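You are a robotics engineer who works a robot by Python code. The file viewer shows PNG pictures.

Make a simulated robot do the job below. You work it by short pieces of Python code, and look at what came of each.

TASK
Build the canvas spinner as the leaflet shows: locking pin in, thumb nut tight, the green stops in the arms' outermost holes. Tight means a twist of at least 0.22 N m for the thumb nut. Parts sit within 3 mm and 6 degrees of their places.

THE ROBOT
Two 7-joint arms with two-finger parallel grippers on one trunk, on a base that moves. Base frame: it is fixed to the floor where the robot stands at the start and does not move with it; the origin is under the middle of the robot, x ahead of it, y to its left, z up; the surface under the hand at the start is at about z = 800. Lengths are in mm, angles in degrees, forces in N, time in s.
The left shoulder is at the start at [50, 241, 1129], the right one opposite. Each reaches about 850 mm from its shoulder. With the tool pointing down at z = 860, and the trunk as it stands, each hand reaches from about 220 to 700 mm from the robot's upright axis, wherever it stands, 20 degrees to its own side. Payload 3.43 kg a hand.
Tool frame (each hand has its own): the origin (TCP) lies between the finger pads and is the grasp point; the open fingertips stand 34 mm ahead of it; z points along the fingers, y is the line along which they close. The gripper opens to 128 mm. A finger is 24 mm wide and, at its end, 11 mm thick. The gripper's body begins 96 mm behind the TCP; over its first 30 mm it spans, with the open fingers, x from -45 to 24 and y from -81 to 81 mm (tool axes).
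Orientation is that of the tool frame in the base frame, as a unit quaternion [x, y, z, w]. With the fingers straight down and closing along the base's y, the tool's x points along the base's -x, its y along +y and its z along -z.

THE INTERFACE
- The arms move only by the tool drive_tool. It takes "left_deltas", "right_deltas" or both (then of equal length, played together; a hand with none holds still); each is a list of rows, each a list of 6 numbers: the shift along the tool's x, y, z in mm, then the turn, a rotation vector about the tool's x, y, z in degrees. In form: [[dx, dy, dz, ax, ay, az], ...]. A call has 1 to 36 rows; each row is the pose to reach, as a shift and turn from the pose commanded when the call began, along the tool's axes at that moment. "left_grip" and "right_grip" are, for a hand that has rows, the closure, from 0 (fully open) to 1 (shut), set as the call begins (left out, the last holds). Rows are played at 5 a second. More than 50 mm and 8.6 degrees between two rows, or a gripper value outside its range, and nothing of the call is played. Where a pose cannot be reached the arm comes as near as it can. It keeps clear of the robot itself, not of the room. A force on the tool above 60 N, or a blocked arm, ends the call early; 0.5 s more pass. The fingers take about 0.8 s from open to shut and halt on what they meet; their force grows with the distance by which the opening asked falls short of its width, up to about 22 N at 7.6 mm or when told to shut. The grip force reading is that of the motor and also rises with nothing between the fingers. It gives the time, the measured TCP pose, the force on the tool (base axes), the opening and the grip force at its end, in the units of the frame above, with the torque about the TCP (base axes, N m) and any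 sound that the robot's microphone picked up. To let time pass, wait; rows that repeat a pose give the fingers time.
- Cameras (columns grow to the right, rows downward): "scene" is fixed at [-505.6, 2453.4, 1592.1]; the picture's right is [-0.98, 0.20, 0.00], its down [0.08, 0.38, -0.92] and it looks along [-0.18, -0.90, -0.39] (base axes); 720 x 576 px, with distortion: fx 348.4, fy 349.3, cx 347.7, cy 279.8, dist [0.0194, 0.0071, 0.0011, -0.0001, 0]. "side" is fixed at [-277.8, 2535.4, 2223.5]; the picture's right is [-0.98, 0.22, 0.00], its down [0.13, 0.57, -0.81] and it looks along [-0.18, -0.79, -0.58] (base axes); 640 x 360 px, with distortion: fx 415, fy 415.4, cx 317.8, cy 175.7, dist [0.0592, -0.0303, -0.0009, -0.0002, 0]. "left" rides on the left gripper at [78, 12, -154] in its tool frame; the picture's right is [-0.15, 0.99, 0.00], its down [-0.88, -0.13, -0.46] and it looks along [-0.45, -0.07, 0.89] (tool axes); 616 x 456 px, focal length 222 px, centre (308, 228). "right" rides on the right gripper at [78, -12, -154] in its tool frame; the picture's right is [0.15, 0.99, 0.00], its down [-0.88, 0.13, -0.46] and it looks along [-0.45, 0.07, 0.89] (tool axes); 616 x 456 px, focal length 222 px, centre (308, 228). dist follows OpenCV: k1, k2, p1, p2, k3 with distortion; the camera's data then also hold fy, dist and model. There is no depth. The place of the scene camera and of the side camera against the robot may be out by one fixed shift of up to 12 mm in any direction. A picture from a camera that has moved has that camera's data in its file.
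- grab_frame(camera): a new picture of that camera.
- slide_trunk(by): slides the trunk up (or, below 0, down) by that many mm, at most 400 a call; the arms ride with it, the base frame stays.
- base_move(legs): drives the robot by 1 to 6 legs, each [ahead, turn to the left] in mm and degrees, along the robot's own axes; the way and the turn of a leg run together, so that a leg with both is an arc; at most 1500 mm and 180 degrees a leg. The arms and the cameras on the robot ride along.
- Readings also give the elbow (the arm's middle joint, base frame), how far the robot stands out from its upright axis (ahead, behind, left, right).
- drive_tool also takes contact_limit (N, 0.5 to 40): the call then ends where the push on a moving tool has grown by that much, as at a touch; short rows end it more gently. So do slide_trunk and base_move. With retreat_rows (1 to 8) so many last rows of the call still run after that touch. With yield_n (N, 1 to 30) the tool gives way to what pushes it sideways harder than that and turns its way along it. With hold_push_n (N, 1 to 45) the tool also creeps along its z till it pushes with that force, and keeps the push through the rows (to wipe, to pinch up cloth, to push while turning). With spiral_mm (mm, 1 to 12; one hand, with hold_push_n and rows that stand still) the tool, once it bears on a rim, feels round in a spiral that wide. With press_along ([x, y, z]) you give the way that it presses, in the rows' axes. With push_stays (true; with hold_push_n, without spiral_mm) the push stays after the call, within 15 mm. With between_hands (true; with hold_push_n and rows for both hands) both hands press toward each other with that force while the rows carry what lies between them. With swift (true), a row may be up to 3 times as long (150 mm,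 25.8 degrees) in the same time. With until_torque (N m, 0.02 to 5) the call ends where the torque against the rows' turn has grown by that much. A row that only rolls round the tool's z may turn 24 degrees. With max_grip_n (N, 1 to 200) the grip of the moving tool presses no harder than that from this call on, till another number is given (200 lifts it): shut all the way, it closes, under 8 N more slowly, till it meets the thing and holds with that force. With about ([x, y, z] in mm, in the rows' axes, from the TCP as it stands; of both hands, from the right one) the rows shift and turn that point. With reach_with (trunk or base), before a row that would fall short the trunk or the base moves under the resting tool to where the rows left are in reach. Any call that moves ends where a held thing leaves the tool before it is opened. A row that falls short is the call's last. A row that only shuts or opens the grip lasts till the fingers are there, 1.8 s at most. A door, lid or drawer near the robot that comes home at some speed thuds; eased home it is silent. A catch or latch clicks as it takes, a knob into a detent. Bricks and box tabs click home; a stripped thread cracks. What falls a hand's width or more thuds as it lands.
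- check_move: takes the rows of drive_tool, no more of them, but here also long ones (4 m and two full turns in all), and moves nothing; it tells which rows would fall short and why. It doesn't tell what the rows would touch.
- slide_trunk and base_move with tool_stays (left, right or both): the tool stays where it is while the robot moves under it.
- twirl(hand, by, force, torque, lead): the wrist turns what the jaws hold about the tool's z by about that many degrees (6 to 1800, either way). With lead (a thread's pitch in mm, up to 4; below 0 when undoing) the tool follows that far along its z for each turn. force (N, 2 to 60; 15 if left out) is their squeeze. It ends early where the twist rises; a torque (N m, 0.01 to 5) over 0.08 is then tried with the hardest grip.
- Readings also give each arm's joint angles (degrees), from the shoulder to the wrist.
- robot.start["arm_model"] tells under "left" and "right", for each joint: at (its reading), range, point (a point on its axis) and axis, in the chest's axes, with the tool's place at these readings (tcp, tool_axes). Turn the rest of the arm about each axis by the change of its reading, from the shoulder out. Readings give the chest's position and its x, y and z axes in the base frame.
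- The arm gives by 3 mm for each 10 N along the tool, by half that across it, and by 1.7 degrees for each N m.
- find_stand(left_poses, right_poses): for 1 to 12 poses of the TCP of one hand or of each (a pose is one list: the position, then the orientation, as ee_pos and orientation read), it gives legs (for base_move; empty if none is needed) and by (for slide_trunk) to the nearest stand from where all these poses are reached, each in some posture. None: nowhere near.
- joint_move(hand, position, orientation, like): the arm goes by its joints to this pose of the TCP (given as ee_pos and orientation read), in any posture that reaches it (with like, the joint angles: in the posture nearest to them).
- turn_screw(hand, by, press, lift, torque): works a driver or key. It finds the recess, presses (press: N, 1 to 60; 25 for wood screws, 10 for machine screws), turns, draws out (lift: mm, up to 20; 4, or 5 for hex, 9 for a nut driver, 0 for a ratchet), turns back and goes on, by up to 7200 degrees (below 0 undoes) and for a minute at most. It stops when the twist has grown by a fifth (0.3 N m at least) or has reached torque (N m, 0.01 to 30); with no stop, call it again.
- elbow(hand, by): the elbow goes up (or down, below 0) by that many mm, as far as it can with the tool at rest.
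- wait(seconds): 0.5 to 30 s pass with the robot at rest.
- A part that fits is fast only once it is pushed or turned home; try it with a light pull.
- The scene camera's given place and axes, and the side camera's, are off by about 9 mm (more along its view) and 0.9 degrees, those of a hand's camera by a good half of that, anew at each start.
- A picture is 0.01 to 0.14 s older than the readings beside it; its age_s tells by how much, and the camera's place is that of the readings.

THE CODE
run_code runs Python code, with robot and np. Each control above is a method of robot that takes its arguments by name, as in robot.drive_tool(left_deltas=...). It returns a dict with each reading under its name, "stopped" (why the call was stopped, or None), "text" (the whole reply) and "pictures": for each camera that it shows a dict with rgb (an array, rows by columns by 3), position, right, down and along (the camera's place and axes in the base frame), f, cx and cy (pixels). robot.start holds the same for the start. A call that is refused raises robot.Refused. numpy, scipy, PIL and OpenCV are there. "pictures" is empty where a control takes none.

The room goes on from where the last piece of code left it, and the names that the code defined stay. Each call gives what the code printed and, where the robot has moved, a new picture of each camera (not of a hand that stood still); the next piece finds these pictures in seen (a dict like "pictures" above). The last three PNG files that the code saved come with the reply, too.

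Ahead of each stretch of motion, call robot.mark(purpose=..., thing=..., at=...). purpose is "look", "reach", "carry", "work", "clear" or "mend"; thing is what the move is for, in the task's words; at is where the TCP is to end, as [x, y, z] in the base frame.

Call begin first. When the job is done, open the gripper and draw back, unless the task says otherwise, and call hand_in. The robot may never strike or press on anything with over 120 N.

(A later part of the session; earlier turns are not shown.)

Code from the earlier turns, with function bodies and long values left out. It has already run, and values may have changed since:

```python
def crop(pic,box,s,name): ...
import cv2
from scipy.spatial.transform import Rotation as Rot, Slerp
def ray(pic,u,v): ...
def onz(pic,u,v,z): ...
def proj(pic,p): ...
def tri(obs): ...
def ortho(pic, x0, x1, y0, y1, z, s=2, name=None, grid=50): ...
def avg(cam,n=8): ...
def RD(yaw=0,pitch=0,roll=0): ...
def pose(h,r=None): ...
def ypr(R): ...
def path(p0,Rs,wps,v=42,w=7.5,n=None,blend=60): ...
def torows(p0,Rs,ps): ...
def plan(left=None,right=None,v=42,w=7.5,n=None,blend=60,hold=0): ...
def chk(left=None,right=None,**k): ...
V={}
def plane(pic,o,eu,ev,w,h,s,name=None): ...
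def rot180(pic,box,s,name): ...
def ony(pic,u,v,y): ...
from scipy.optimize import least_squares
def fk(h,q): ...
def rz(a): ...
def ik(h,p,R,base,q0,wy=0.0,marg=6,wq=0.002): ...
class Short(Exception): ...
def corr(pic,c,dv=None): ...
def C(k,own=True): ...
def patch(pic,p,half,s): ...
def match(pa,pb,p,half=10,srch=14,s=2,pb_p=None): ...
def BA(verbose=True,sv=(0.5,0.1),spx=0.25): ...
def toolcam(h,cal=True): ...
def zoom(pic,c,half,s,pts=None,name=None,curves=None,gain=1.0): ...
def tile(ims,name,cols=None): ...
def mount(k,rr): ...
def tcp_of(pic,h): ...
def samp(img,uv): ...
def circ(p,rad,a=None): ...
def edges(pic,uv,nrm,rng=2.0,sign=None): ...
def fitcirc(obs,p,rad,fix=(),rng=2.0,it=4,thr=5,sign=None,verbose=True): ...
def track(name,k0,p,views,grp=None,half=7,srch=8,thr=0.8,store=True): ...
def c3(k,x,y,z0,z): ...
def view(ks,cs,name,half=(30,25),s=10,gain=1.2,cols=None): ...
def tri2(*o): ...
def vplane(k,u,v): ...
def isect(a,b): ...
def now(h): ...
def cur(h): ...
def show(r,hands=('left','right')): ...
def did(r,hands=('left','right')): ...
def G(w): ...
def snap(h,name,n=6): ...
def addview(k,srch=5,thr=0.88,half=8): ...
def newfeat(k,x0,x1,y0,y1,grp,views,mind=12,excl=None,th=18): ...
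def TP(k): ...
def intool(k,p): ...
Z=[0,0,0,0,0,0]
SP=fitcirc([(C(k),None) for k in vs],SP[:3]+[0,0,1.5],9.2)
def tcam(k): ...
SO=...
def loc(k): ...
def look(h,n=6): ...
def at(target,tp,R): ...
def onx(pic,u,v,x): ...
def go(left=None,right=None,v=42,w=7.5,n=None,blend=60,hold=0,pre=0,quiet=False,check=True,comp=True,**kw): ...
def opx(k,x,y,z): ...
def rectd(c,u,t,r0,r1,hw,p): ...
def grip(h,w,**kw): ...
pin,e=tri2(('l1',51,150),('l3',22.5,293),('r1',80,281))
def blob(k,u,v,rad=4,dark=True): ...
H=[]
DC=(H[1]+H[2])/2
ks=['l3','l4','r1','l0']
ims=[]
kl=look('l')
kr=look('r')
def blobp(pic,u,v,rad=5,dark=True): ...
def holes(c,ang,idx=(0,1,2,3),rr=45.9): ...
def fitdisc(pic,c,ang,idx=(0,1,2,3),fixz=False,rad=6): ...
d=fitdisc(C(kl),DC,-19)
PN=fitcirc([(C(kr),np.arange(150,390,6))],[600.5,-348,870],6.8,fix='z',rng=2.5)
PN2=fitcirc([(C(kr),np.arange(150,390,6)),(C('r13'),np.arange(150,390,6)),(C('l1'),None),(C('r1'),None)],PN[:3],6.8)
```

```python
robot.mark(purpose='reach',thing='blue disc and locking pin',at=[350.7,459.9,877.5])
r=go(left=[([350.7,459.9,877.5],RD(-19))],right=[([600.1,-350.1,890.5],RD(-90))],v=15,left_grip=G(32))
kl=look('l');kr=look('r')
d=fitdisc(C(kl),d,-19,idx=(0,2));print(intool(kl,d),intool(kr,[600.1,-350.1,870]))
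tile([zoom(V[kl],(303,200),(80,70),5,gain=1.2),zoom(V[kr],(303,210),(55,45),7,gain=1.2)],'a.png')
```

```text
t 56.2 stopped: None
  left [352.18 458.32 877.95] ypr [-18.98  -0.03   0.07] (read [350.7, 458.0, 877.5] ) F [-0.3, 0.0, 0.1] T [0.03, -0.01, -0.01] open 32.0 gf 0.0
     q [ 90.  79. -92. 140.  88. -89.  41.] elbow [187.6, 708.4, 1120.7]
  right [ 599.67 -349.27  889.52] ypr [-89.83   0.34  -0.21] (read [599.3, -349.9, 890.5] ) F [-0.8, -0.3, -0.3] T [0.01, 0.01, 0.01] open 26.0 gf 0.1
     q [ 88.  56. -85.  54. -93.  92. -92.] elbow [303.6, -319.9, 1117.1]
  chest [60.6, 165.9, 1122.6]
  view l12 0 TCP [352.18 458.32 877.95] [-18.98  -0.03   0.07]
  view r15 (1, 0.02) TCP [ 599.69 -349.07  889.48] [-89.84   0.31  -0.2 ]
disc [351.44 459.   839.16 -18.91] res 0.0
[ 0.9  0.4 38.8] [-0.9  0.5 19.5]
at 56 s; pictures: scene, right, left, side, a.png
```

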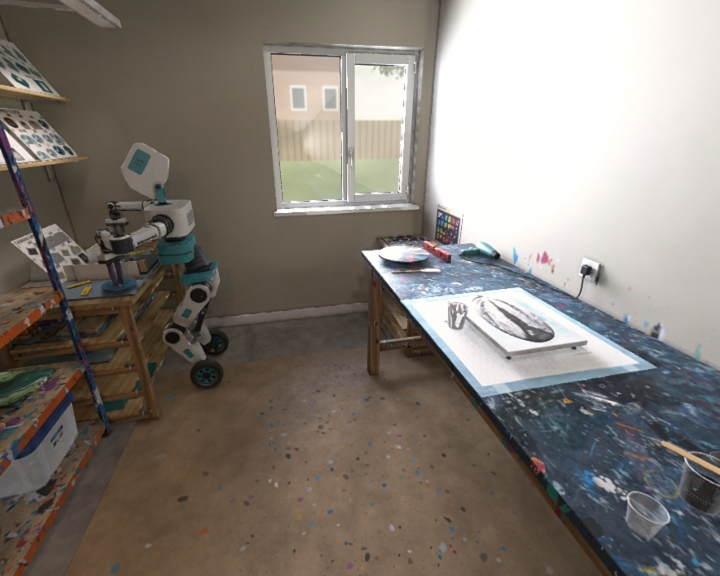

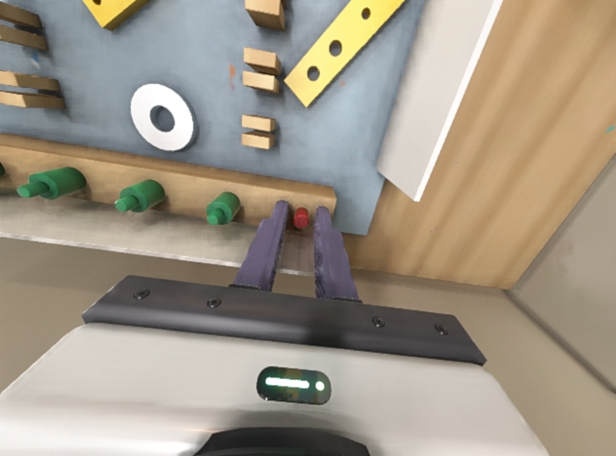

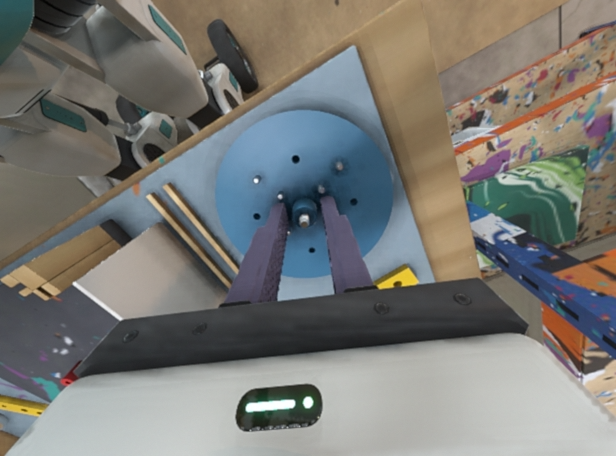

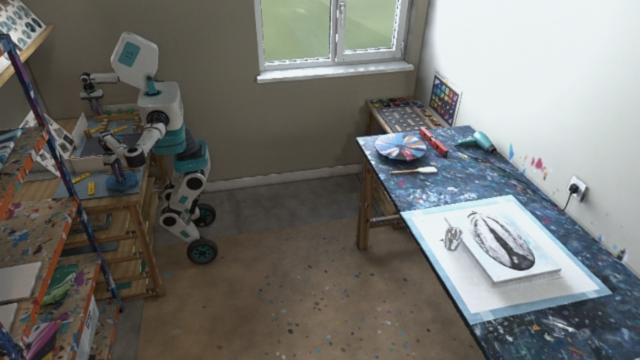

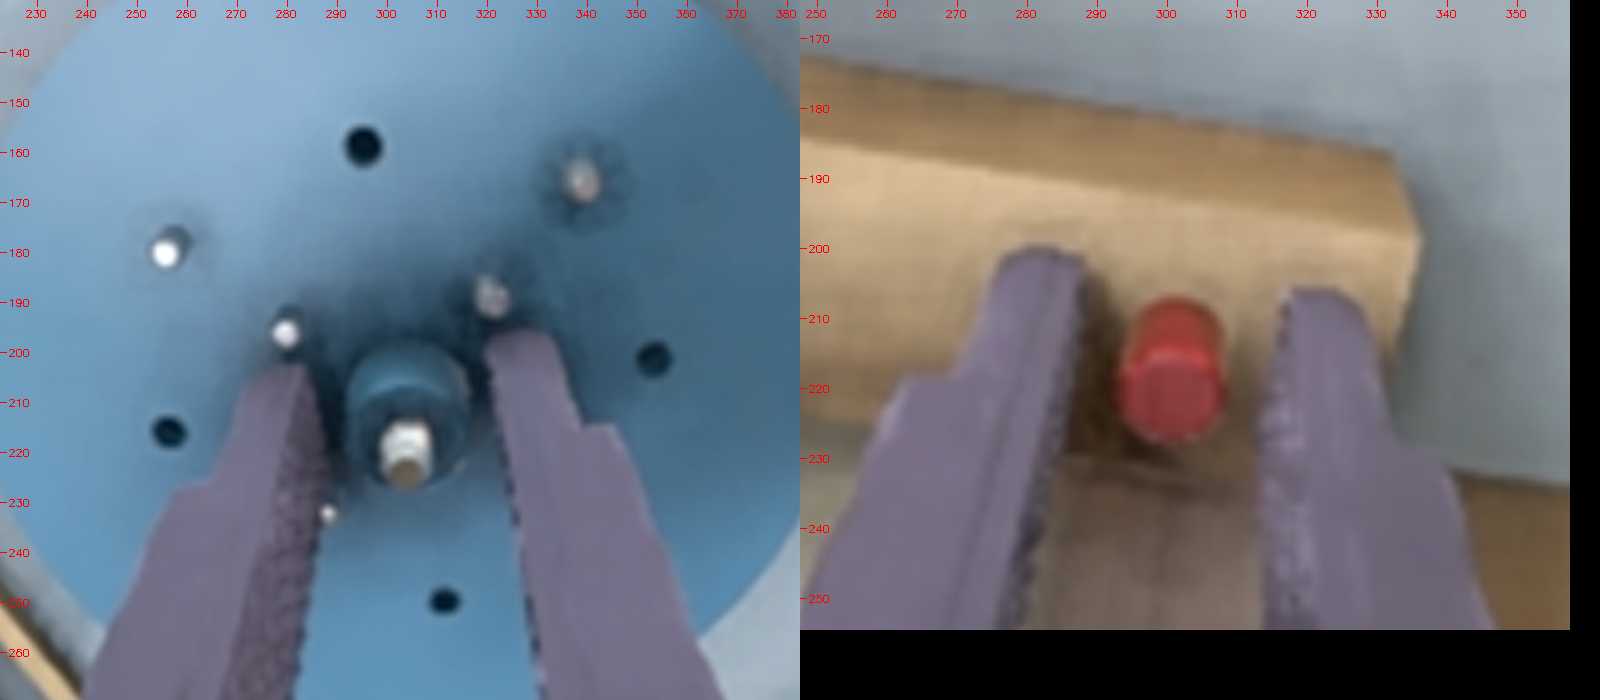

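```python
r=did(robot.drive_tool(right_deltas=[Z],left_deltas=[Z],right_grip=1.0,left_grip=G(8)))
kl=look('l');kr=look('r');kpin=kr
dt=fitdisc(tcam(kl),[0.9,0.4,38.8],0)
assert 18<r['left_opening']<23 and 11<r['right_opening']<16
robot.mark(purpose='carry',thing='blue disc',at=[451,85.5,909])
Rd=RD(-44.7)
r=go(left=[([352,458,965],RD(-19)),([372,385,1005],RD(-25)),([425,185,1005],RD(-40)),([448,95,975],Rd),(at([SP[0],SP[1],869],[dt[0],dt[1],67.3],Rd),Rd)],v=36,blend=50)
kl=look('l')
dt=fitdisc(tcam(kl),dt,dt[3]);print('spindle in tool',intool(kl,SP),'socket',intool(kl,SO))
```

```text
t 57.2 stopped: None
  left [352.23 458.42 877.97] ypr [-18.99  -0.01   0.08] (read [350.8, 458.1, 877.5] ) F [0.5, 0.1, 0.1] T [0.03, -0.01, 0.01] open 21.4 gf 22.3
     q [ 90.  79. -92. 140.  88. -89.  41.] elbow [187.6, 708.4, 1120.7]
  right [ 599.7  -349.51  889.35] ypr [-89.8    0.5    0.27] (read [599.0, -349.7, 890.4] ) F [-0.8, -0.8, -0.4] T [0.0, -0.03, 0.01] open 12.7 gf 22.0
     q [ 88.  57. -85.  55. -93.  92. -91.] elbow [298.4, -322.1, 1116.8]
  chest [60.5, 165.9, 1122.6]
  view l13 0 TCP [352.23 458.42 877.97] [-18.99  -0.01   0.08]
  view r16 (1, 0.05) TCP [ 599.61 -348.9   889.25] [-89.83   0.41   0.26]
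disc [ 1.05 -0.02 38.84 -0.11] res 0.13
t 61.0 stopped: None
  left [450.7   82.69 935.31] ypr [-44.52   0.01   0.02] (read [451.5, 83.1, 933.7] ) F [0.0, 1.1, -2.1] T [-0.02, -0.02, -0.01] open 21.4 gf 21.8
     q [ 99.  -1. -91.  86.  99. -89.  42.] elbow [413.3, 382.9, 1169.8]
  chest [60.6, 165.8, 1122.5]
  view l14 (20, 0.15) TCP [451.45  83.82 934.63] [-44.48   0.03   0.11]
disc [ 1.08  0.15 37.88  0.08] res 0.16
spindle in tool [ 1.8  0.5 75. ] socket [  2.  -45.4  79.6]
at 61 s; pictures: scene, right, left, side
```

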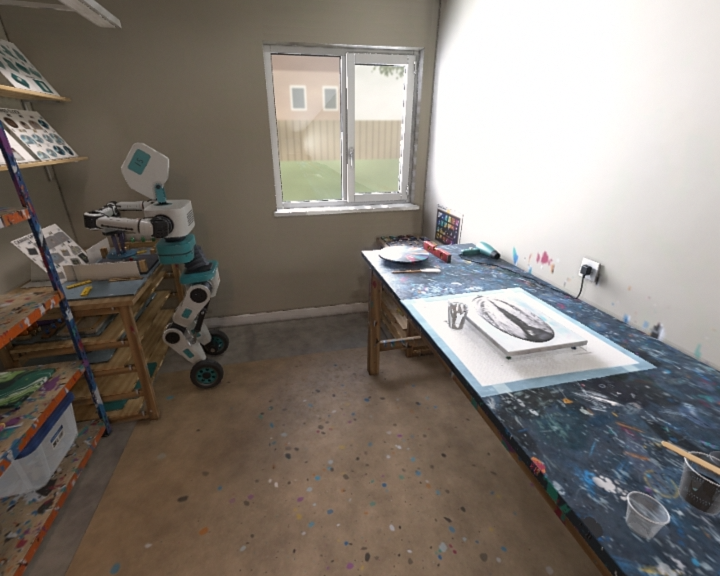

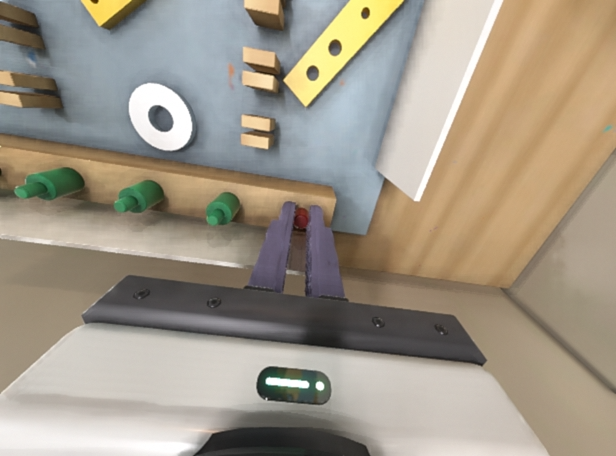

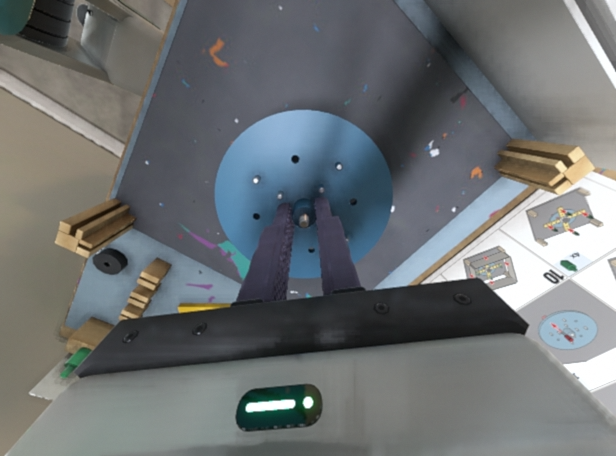

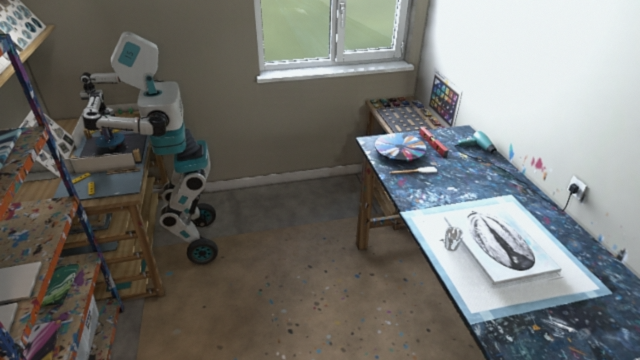

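```python
with np.printoptions(precision=2):
    for k in('l13','l14'):
        pic=tcam(k);print(k,np.array([blobp(pic,*u,6) for u in proj(pic,holes(dt,dt[3]))]).ravel())
        fitcirc([(pic,np.r_[-100:100:4])],[1,0,38.5],82.4,fix='r')
wd=np.array([0.9,0.05,67.0]);Rd=RD(-44.7,0.0,0.05)
r=go(left=[(at([SP[0],SP[1],863.5],wd,Rd),Rd),(at([SP[0],SP[1],840.5],wd,Rd),Rd)],v=4,blend=0,contact_limit=7,comp=False)
kl=look('l')
d=fitdisc(C(kl),TP(kl)[0]+[0,0,-38.5],-44.7)
```

```text
l13 [294.86 158.74 352.89 201.3  311.01 249.71 256.03 215.98]
circle [ 0.56 -0.13 39.98 82.4 ] n 50 med 0.1
l14 [294.91 158.83 353.41 201.97 311.04 250.18 256.11 216.03]
circle [ 0.64 -0.12 39.6  82.4 ] n 50 med 0.1
t 62.5 stopped: stopped in row 5 (left hand): the force on the tool changed by as much as was asked; the commanded pose now lies on the row's line, as far along as the tool got
  left [450.62  86.07 927.26] ypr [-44.9    0.05   0.05] (read [449.4, 86.5, 927.6] ) F [0.4, 1.2, -3.1] T [0.02, -0.04, -0.01] open 21.4 gf 22.6
     q [ 98.  -1. -92.  87.  98. -89.  42.] elbow [413.5, 382.7, 1167.2]
   | stopped in row 5 (left hand): the force on the tool changed by as much as was asked; the commanded pose now lies on the row's line, as far along as the tool got
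  chest [60.6, 165.8, 1122.4]
  view l15 (21, 0.14) TCP [450.16  86.3  927.44] [-44.95  -0.01   0.01]
disc [449.49  87.11 889.22 -44.95] res 0.13
at 63 s; pictures: scene, left, side
```

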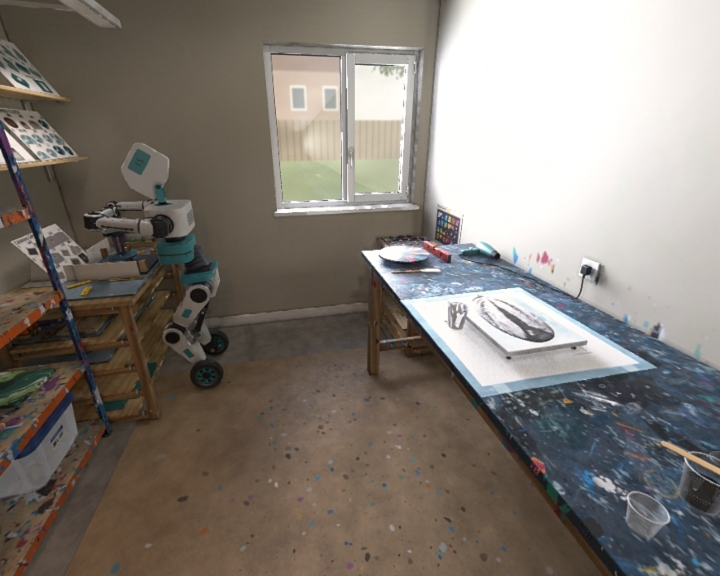

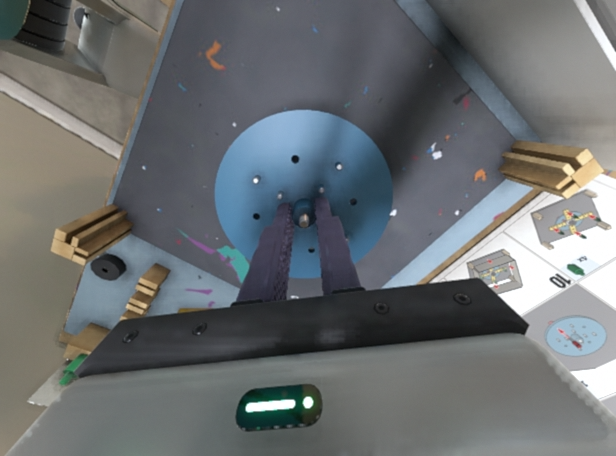

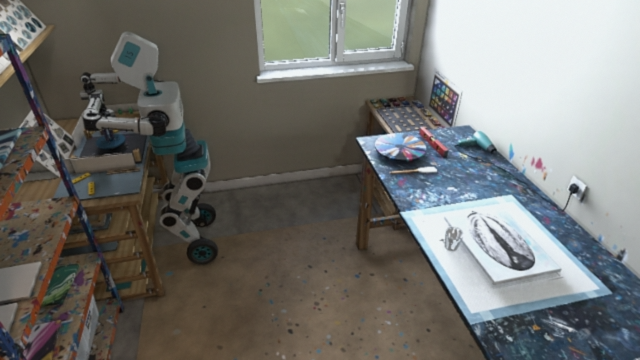

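```python
def slide(h,dw,n=4,hold=8,push=5,**kw):
    p,R=cur(h);dl=R.T@np.array([dw[0],dw[1],0.])
    rows=[[float(dl[0]*min(1,(i+1)/n)),float(dl[1]*min(1,(i+1)/n)),0,0,0,0] for i in range(n+hold)]
    return did(robot.drive_tool(**{h+'_deltas':rows},hold_push_n=push,**kw),[h])
robot.mark(purpose='work',thing='blue disc',at=[451,85.2,909])
r=slide('left',SP[:2]-d[:2],n=4,hold=9,push=6)
kl=look('l')
d=fitdisc(C(kl),TP(kl)[0]+[0,0,-38.5],-44.7)
```

```text
t 65.3 stopped: None
  left [453.07  84.54 908.54] ypr [-44.87  -0.04   0.04] (read [449.8, 84.2, 909.3] ) F [0.3, 0.6, 4.6] T [0.08, 0.06, 0.02] open 21.4 gf 22.1
     q [ 97.  -1. -93.  86.  97. -87.  42.] elbow [417.3, 382.2, 1159.3]
  chest [60.3, 165.9, 1122.6]
  view l16 (22, 0.13) TCP [452.16  84.57 909.38] [-44.98  -0.09   0.01]
disc [451.48  85.28 870.4  -44.86] res 0.11
at 65 s; pictures: scene, left, side
```

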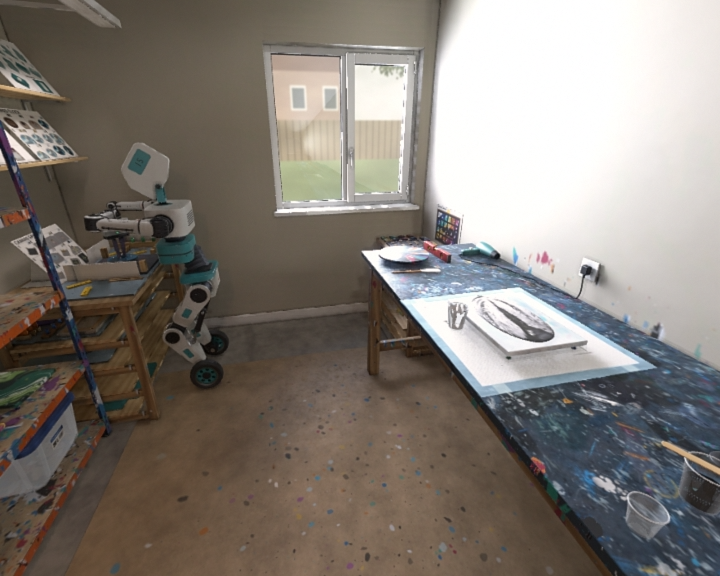

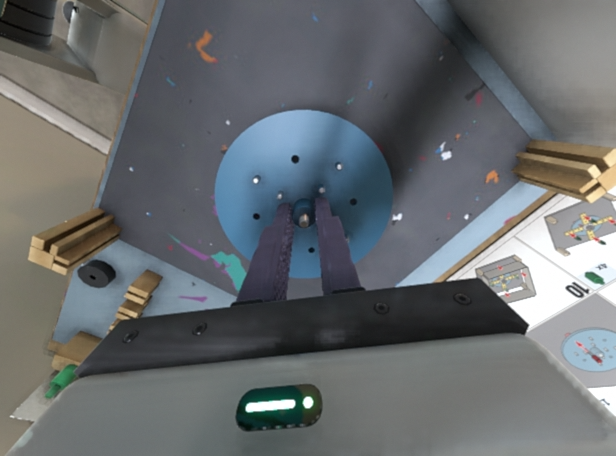

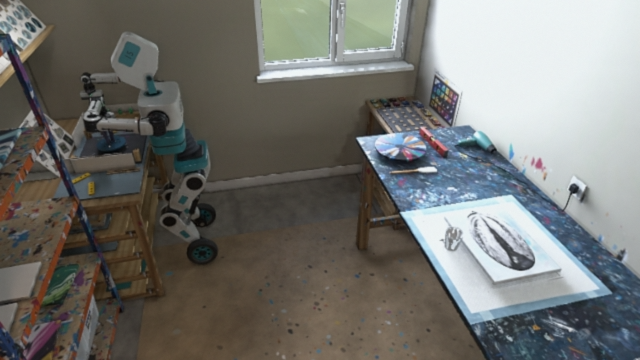

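```python
k='l6'
# measure one arm's geometry
def ob(k,u,v,z): return onz(C(k),u,v,z)
cs=[]
for (u,v,rr) in((248,112,3),(278,99,3),(319,81,5),(353,66,5)):
    p=ob(k,u,v,822)
    cs.append(fitcirc([(C(k),None),(C('l5'),None),(C('l4'),None)],p,rr,rng=2))
cs=np.array(cs);print(np.linalg.norm(np.diff(cs[:,:2],axis=0),axis=1))
u=cs[3,:2]-cs[0,:2];u/=np.linalg.norm(u);t=np.array([-u[1],u[0]]);zt=cs[:,2].mean()
im=plane(C(k),np.r_[cs[0,:2]-20*u-25*t,zt],np.r_[u,0],np.r_[t,0],135,50,10)
for x in range(0,135,5): cv2.line(im,(x*10,0),(x*10,15 if x%10==0 else 8),(255,0,0)); 
for x in range(0,135,10): cv2.putText(im,str(x-20),(x*10-8,28),0,.4,(255,0,0))
for y in range(0,50,5): cv2.line(im,(0,y*10),(12,y*10),(255,0,0));cv2.putText(im,str(y-25),(14,y*10+4),0,.4,(255,0,0))
tile([im],'a.png');print(np.degrees(np.arctan2(u[1],u[0])),zt)
```

```text
circle [513.43 431.7  820.18   3.31] n 180 med 0.1
circle [508.89 455.36 820.56   3.35] n 180 med 0.1
circle [503.01 485.84 820.5    5.38] n 180 med 0.11
circle [498.23 510.41 820.61   5.38] n 180 med 0.19
[24.1 31.  25. ]
100.92907498434678 820.4638984560507
at 65 s; pictures: a.png
```

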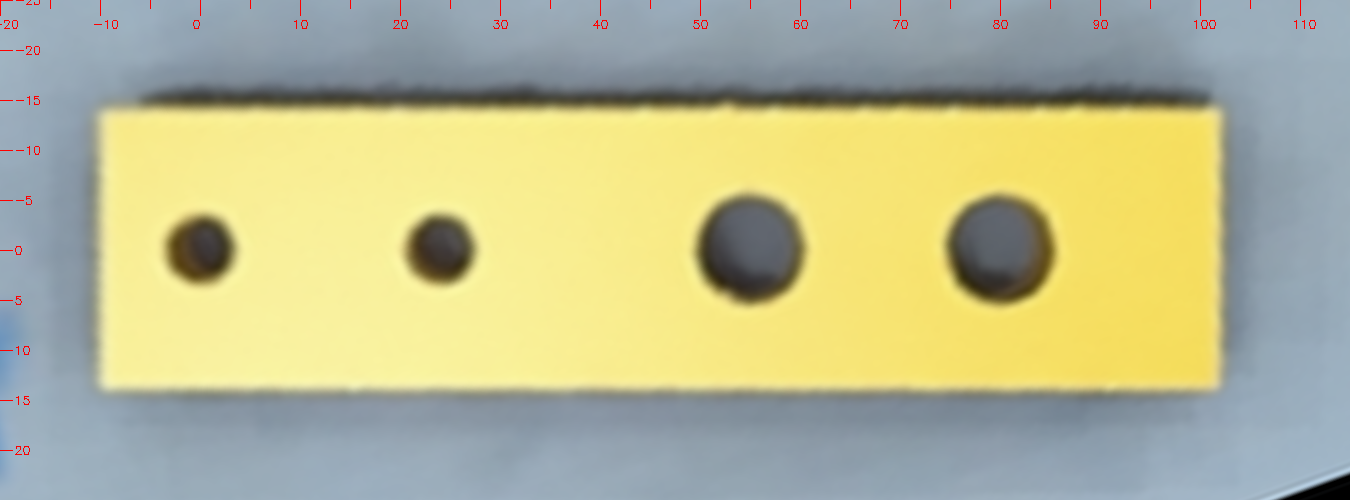

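```python
def armmodel():
    Pn=[]
    for x0,rr in((0,3.33),(24,3.33),(55,5.38),(80,5.38)):
        for a in np.radians(np.arange(0,360,15)): Pn.append([x0+rr*np.cos(a),rr*np.sin(a),-np.cos(a),-np.sin(a)])
    for x in np.arange(-8,101,2.5): Pn+= [[x,14,0,1],[x,-14,0,-1]]
    for y in np.arange(-12,12.1,1.5): Pn+=[[-10,y,-1,0],[102,y,1,0]]
    return np.array(Pn)
AMOD=armmodel()
def xf(x,P2,flip=1):
    R=rz(x[3])
    if len(x)>4: R=R@Rot.from_euler('y',x[4],degrees=True).as_matrix()
    return np.c_[P2,np.zeros(len(P2))]@R.T+x[:3]
def fitmod(pics,x,M=AMOD,fix=(),rng=3,it=5,sign=(-.7,-.7,0),thr=8,verbose=True,mask=None):
    x=np.array(x,float);free=[i for i,n in enumerate('xyzat'[:len(x)]) if n not in fix]
    for _ in range(it):
        D=[]
        for pic in pics:
            Pw=xf(x,M[:,:2]);uv=proj(pic,Pw);tg=proj(pic,xf(x,M[:,:2]+.1*np.c_[-M[:,3],M[:,2]]))-uv
            n=np.c_[tg[:,1],-tg[:,0]];n/=np.linalg.norm(n,axis=1,keepdims=True)
            n*=np.sign(((proj(pic,xf(x,M[:,:2]+.1*M[:,2:]))-uv)*n).sum(1))[:,None]
            e,g=edges(pic,uv,n,rng,sign);m=(g>thr)&(uv[:,0]>3)&(uv[:,0]<612)&(uv[:,1]>3)&(uv[:,1]<320)
            if mask is not None: m&=mask
            D.append((pic,m,e[m],n[m]))
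        def f(y):
            z=x.copy();z[free]=y
            return np.concatenate([((proj(pic,xf(z,M[m,:2]))-e)*n).sum(1) for pic,m,e,n in D if m.any()])
        s=least_squares(f,x[free],loss='cauchy',f_scale=max(.25,rng/6));x[free]=s.x;rng=max(1.1,rng*.65)
    if verbose:
        with np.printoptions(precision=2): print('model',x,'n',len(s.fun),'med',round(float(np.median(abs(s.fun))),2))
    return x
def armcurves(pic,x):
    out=[proj(pic,xf(x,np.array([[-10,-14],[102,-14],[102,14],[-10,14],[-10,-14.]])))]
    for x0,rr in((0,3.33),(24,3.33),(55,5.38),(80,5.38)): out.append(proj(pic,xf(x,circ([x0,0,0],rr)[:,:2])))
    return out
AL1=fitmod([C('l5'),C('l6')],[513.4,431.7,820.6,100.9])
AL2=fitmod([C('l5'),C('l6')],np.r_[c3('l5',622,392,810,820.6),-133])
AR2=fitmod([C('r8'),C('r9')],np.r_[onz(C('r8'),424,185,820.6),-125])
AR1=fitmod([C('r5'),C('l9')],np.r_[onz(C('r5'),12,78,820.6),35])
def gp_arm(x,s=32): return xf(x,np.array([[s,0.]]))[0]
g=gp_arm(AL1);print(g)
robot.mark(purpose='carry',thing='locking pin',at=[418.4,53,908])
pr,_=cur('right')
r=go(left=[([452,84.6,955],RD(-45)),([470,220,985],RD(-58)),([500,410,985],RD(-76)),([g[0],g[1],880],RD(AL1[3]-180))],
     right=[([pr[0],pr[1],960],RD(-90)),([560,-270,985],RD(-90)),([432,20,985],RD(-90)),([SO[0],SO[1],955],RD(-90))],pre=1,left_grip=G(38),blend=40)
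kl=look('l');kr=look('r')
tile([zoom(V[kr],(303,205),(50,45),14,gain=1.3)],'a.png')
```

```text
model [513.57 431.85 820.78 101.  ] n 427 med 0.1
model [ 618.67  398.22  820.76 -137.02] n 390 med 0.2
model [ 639.62 -169.16  821.13 -127.23] n 436 med 0.2
model [ 418.71 -211.73  820.85   35.34] n 421 med 0.19
[507.5 463.3 820.8]
t 69.8 stopped: None
  left [504.9  464.28 879.57] ypr [-78.83  -0.09   0.02] (read [505.5, 463.7, 878.5] ) F [-0.5, -0.3, 0.3] T [0.02, 0.01, 0.02] open 38.3 gf 0.1
     q [ 90.  59. -91. 106.  90. -89. -33.] elbow [281.3, 666.6, 1121.5]
  right [417.19  54.52 956.44] ypr [-89.83  -0.1   -0.09] (read [419.0, 53.9, 958.0] ) F [0.4, -0.7, -0.5] T [0.03, 0.04, 0.01] open 12.7 gf 22.0
     q [ 96.  36. -82. 120. -80.  97.  -6.] elbow [373.5, -240.0, 1152.1]
  chest [59.8, 165.4, 1122.6]
  view l17 (1, 0.09) TCP [505.68 464.45 879.48] [-78.76  -0.1    0.13]
  view r17 (23, 0.14) TCP [418.67  54.66 957.44] [-89.83  -0.07   0.02]
at 70 s; pictures: scene, right, left, side, a.png
```

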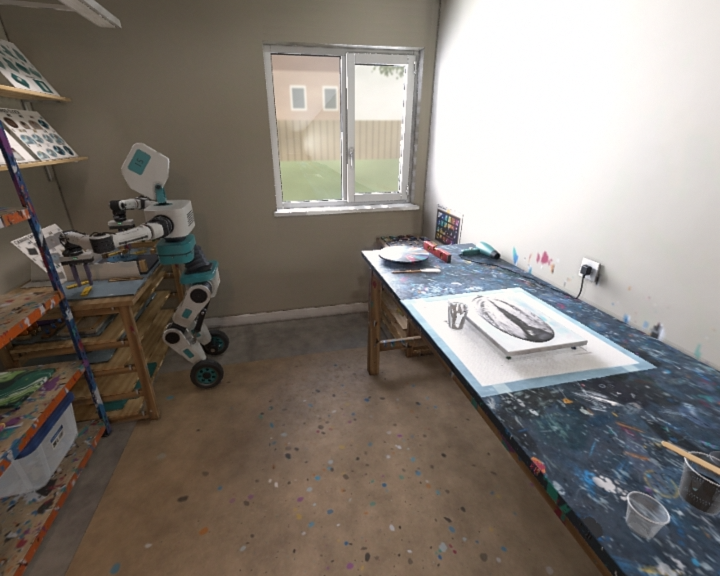

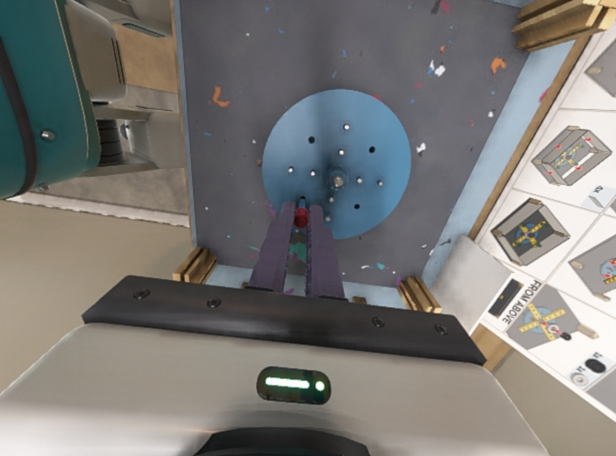

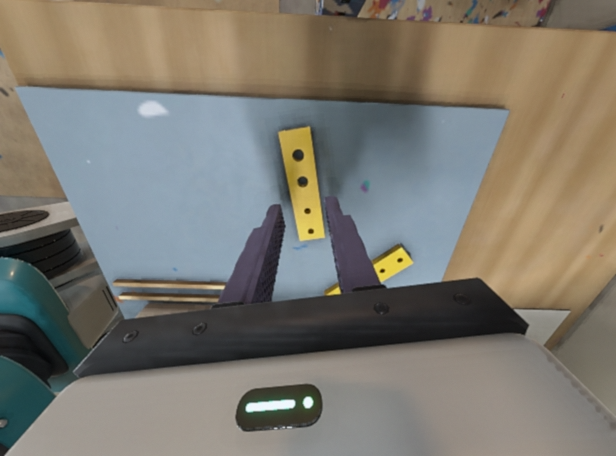

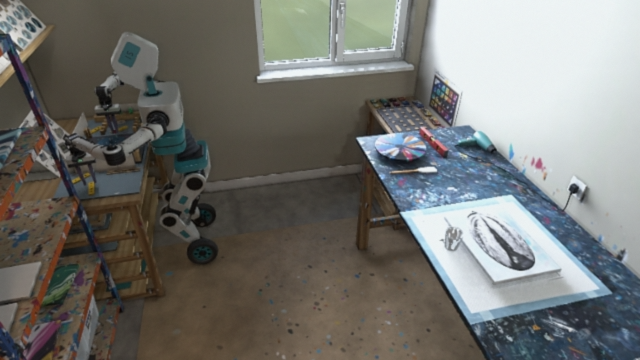

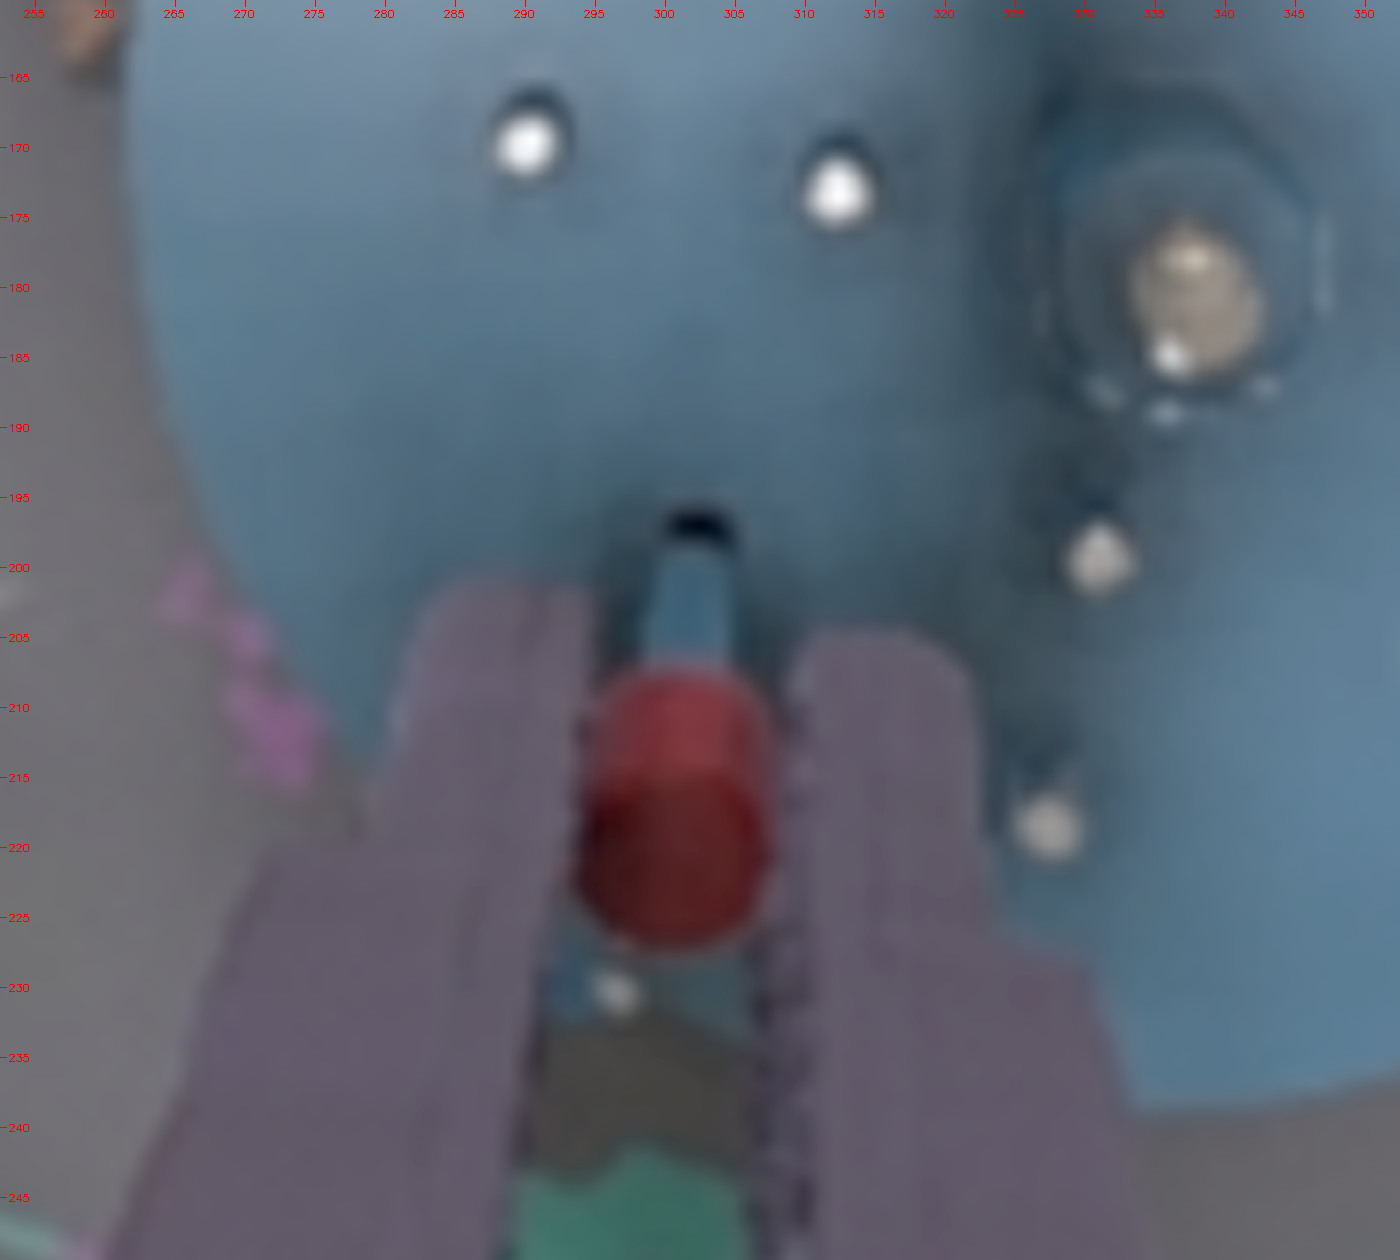

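```python
d=fitdisc(C(kr),[450.8,85.4,870.8],45.2,idx=(0,1,3));DISC=d
hole=holes(d,d[3],(2,))[0];print('hole',hole,'socket',SO[:2],'in tool',intool(kr,hole))
tc=tcam(kr)
ph=fitcirc([(tc,np.arange(100,260,6))],[-1,0,19.5],7,fix='zr');pb=fitcirc([(tc,np.arange(-60,60,6))],[-1,0,37.4],7,fix='zr')
print(onx(tc,301.8,200.3,-1.0), onx(tc,301.4,206,-1.0))
tile([zoom(tc,(302,210),(22,22),25,curves=[proj(tc,circ(ph,7)),proj(tc,circ(pb,7)),proj(tc,circ([-1,0,73],2.9)),proj(C(kr),circ(hole,3.3))],gain=1.5)],'a.png')
a=fitmod([C(kl)],AL1);AL1=a;print(intool(kl,gp_arm(a)))
```

```text
disc [451.12  85.33 870.17  45.56] res 0.09
hole [419.   52.6 870.2] socket [418.3  53. ] in tool [-2.2  0.3 87.3]
circle [ 0.57 -0.28 19.5   7.  ] n 27 med 0.17
circle [-0.89  1.06 37.4   7.  ] n 20 med 0.35
[-1.  -0.5 76.2] [-1.  -0.4 58.6]
model [513.67 432.44 822.1  101.06] n 218 med 0.2
[-1.1  1.6 57.4]
at 70 s; pictures: a.png
```

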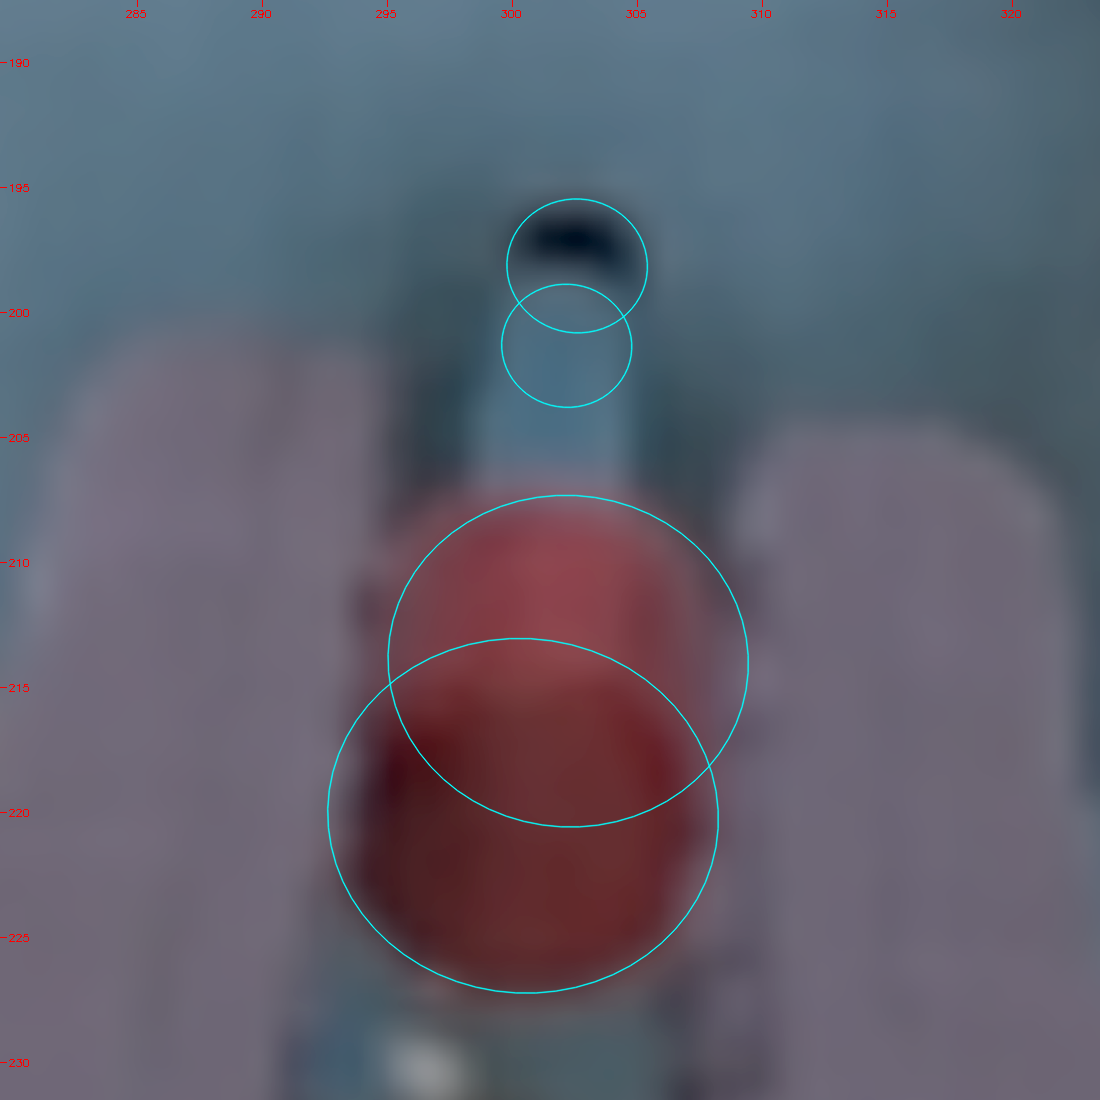

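```python
Rp=RD(-89.83,-0.05,0);wp=np.array([-0.7,-0.3,74])
robot.mark(purpose='work',thing='locking pin',at=[418.8,53.5,908])
hx=hole[:2]*0.8+SO[:2]*0.2
r=go(right=[(at([*hx,876],wp,Rp),Rp),(at([*hx,832.5],wp,Rp),Rp)],v=4.5,blend=0,contact_limit=4)
kr=look('r')
d=fitdisc(C(kr),DISC,DISC[3],idx=(0,1,3));hole=holes(d,d[3],(2,))[0];print('hole',hole,'in tool',intool(kr,hole),'socket in tool',intool(kr,SO))
tile([zoom(V[kr],(303,205),(50,45),10,gain=1.3)],'a.png')
```

```text
t 73.0 stopped: None
  right [417.22  51.47 906.84] ypr [-89.85  -0.35   0.05] (read [417.4, 51.8, 908.1] ) F [-1.3, 2.2, 2.4] T [0.12, -0.03, -0.01] open 12.7 gf 21.2
     q [ 90.  38. -86. 122. -87.  93.  -6.] elbow [369.8, -245.5, 1124.6]
  chest [59.6, 165.6, 1122.7]
  view r18 (20, 0.15) TCP [418.49  52.5  907.36] [-89.79  -0.31   0.05]
disc [450.74  84.64 870.87  45.48] res 0.2
hole [418.6  51.9 870.9] in tool [-0.8  0.  36.5] socket in tool [ 0.2 -0.2 52.5]
at 73 s; pictures: scene, right, side, a.png
```

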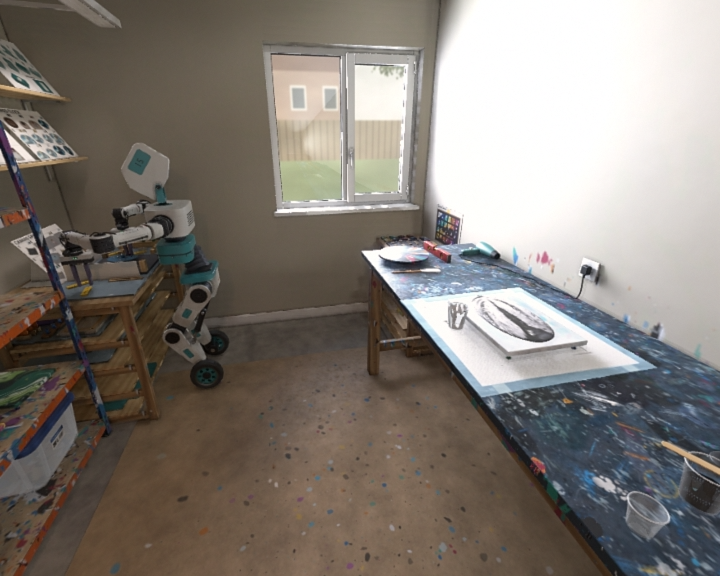

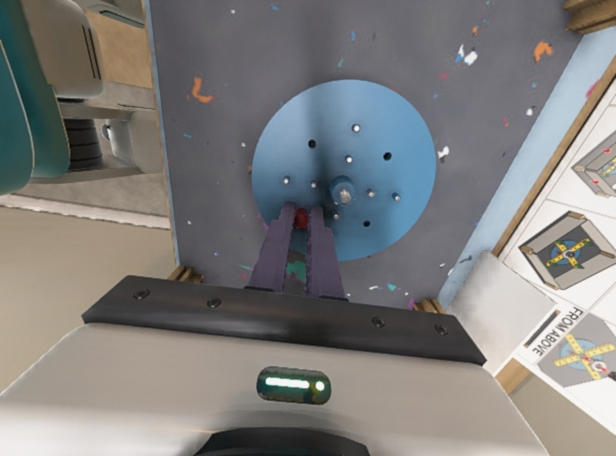

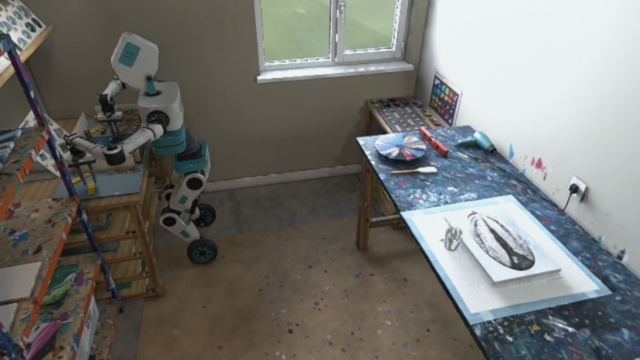

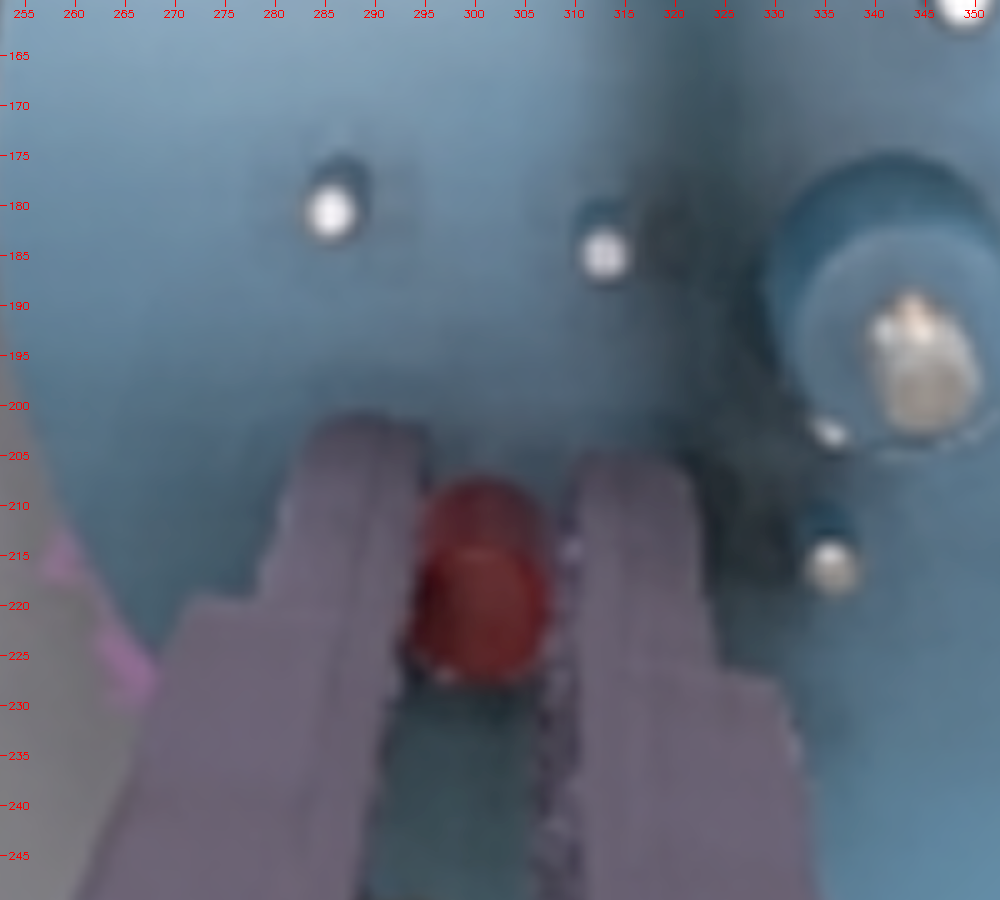

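```python
g=gp_arm(AL1);pr,_=cur('right')
robot.mark(purpose='reach',thing='yellow arms',at=[g[0],g[1],847.8])
r=go(left=[([g[0],g[1],847.8],RD(AL1[3]-180))],right=[([pr[0],pr[1],955],RD(-90))],pre=1,right_grip=G(26),v=15)
kl=look('l');a=fitmod([C(kl)],AL1);print(intool(kl,gp_arm(a)))
kr=look('r');kd1=kr
g2=gp_arm(AR2);print(g2)
pl,Rl=cur('left')
ps=plan(right=[([570,-140,965],RD(-118)),([g2[0],g2[1],880],RD(AR2[3]))])
rows=torows(*cur('right'),ps['right']);print(robot.check_move(right_deltas=rows)['text'])
r=did(robot.drive_tool(right_deltas=rows,left_deltas=[Z]*len(rows),right_grip=G(38),left_grip=G(16)))
kl=look('l');kr=look('r')
```

```text
t 75.2 stopped: None
  left [507.96 462.38 847.57] ypr [-78.8   -0.08   0.06] (read [507.9, 462.4, 846.4] ) F [-0.5, 0.0, -0.5] T [0.03, 0.03, 0.01] open 38.3 gf 0.1
     q [ 86.  59. -92. 104.  87. -85. -33.] elbow [285.0, 664.0, 1109.0]
  right [416.75  50.56 954.13] ypr [-90.31   0.1   -0.05] (read [418.0, 51.9, 954.8] ) F [-0.7, -0.7, 0.1] T [-0.01, -0.02, 0.01] open 25.7 gf 0.1
     q [ 95.  37. -82. 120. -81.  98.  -5.] elbow [370.7, -242.3, 1145.0]
  chest [59.8, 165.4, 1122.6]
  view l18 (1, 0.18) TCP [508.93 463.43 846.91] [-78.72  -0.24   0.21]
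model [513.81 431.9  821.1  101.12] n 218 med 0.2
[ 0.  -1.4 25.8]
  view r19 (23, 0.18) TCP [418.45  52.04 954.32] [-90.32   0.06   0.07]
[ 620.3 -194.6  821.1]
every row is in reach
t 77.8 stopped: None
  left [507.98 462.42 847.5 ] ypr [-78.8   -0.06   0.07] (read [507.9, 462.4, 846.3] ) F [-0.6, 0.2, 0.3] T [0.03, -0.03, 0.01] open 27.5 gf 22.2
     q [ 86.  59. -92. 104.  86. -85. -33.] elbow [285.0, 664.0, 1109.0]
  right [ 619.84 -194.8   880.55] ypr [-126.96    0.4    -0.  ] (read [620.2, -193.7, 879.4] ) F [-0.4, -0.1, 0.2] T [0.01, -0.02, -0.04] open 37.8 gf 0.0
     q [ 87.  48. -86.  70. -92.  91. -31.] elbow [337.5, -287.5, 1112.0]
  chest [58.5, 165.0, 1122.4]
  view l19 (1, 0.16) TCP [508.76 463.42 846.88] [-78.73  -0.21   0.19]
  view r20 (17, 0.19) TCP [ 621.08 -193.92  880.95] [-127.08    0.23   -0.03]
at 78 s; pictures: scene, right, left, side
```

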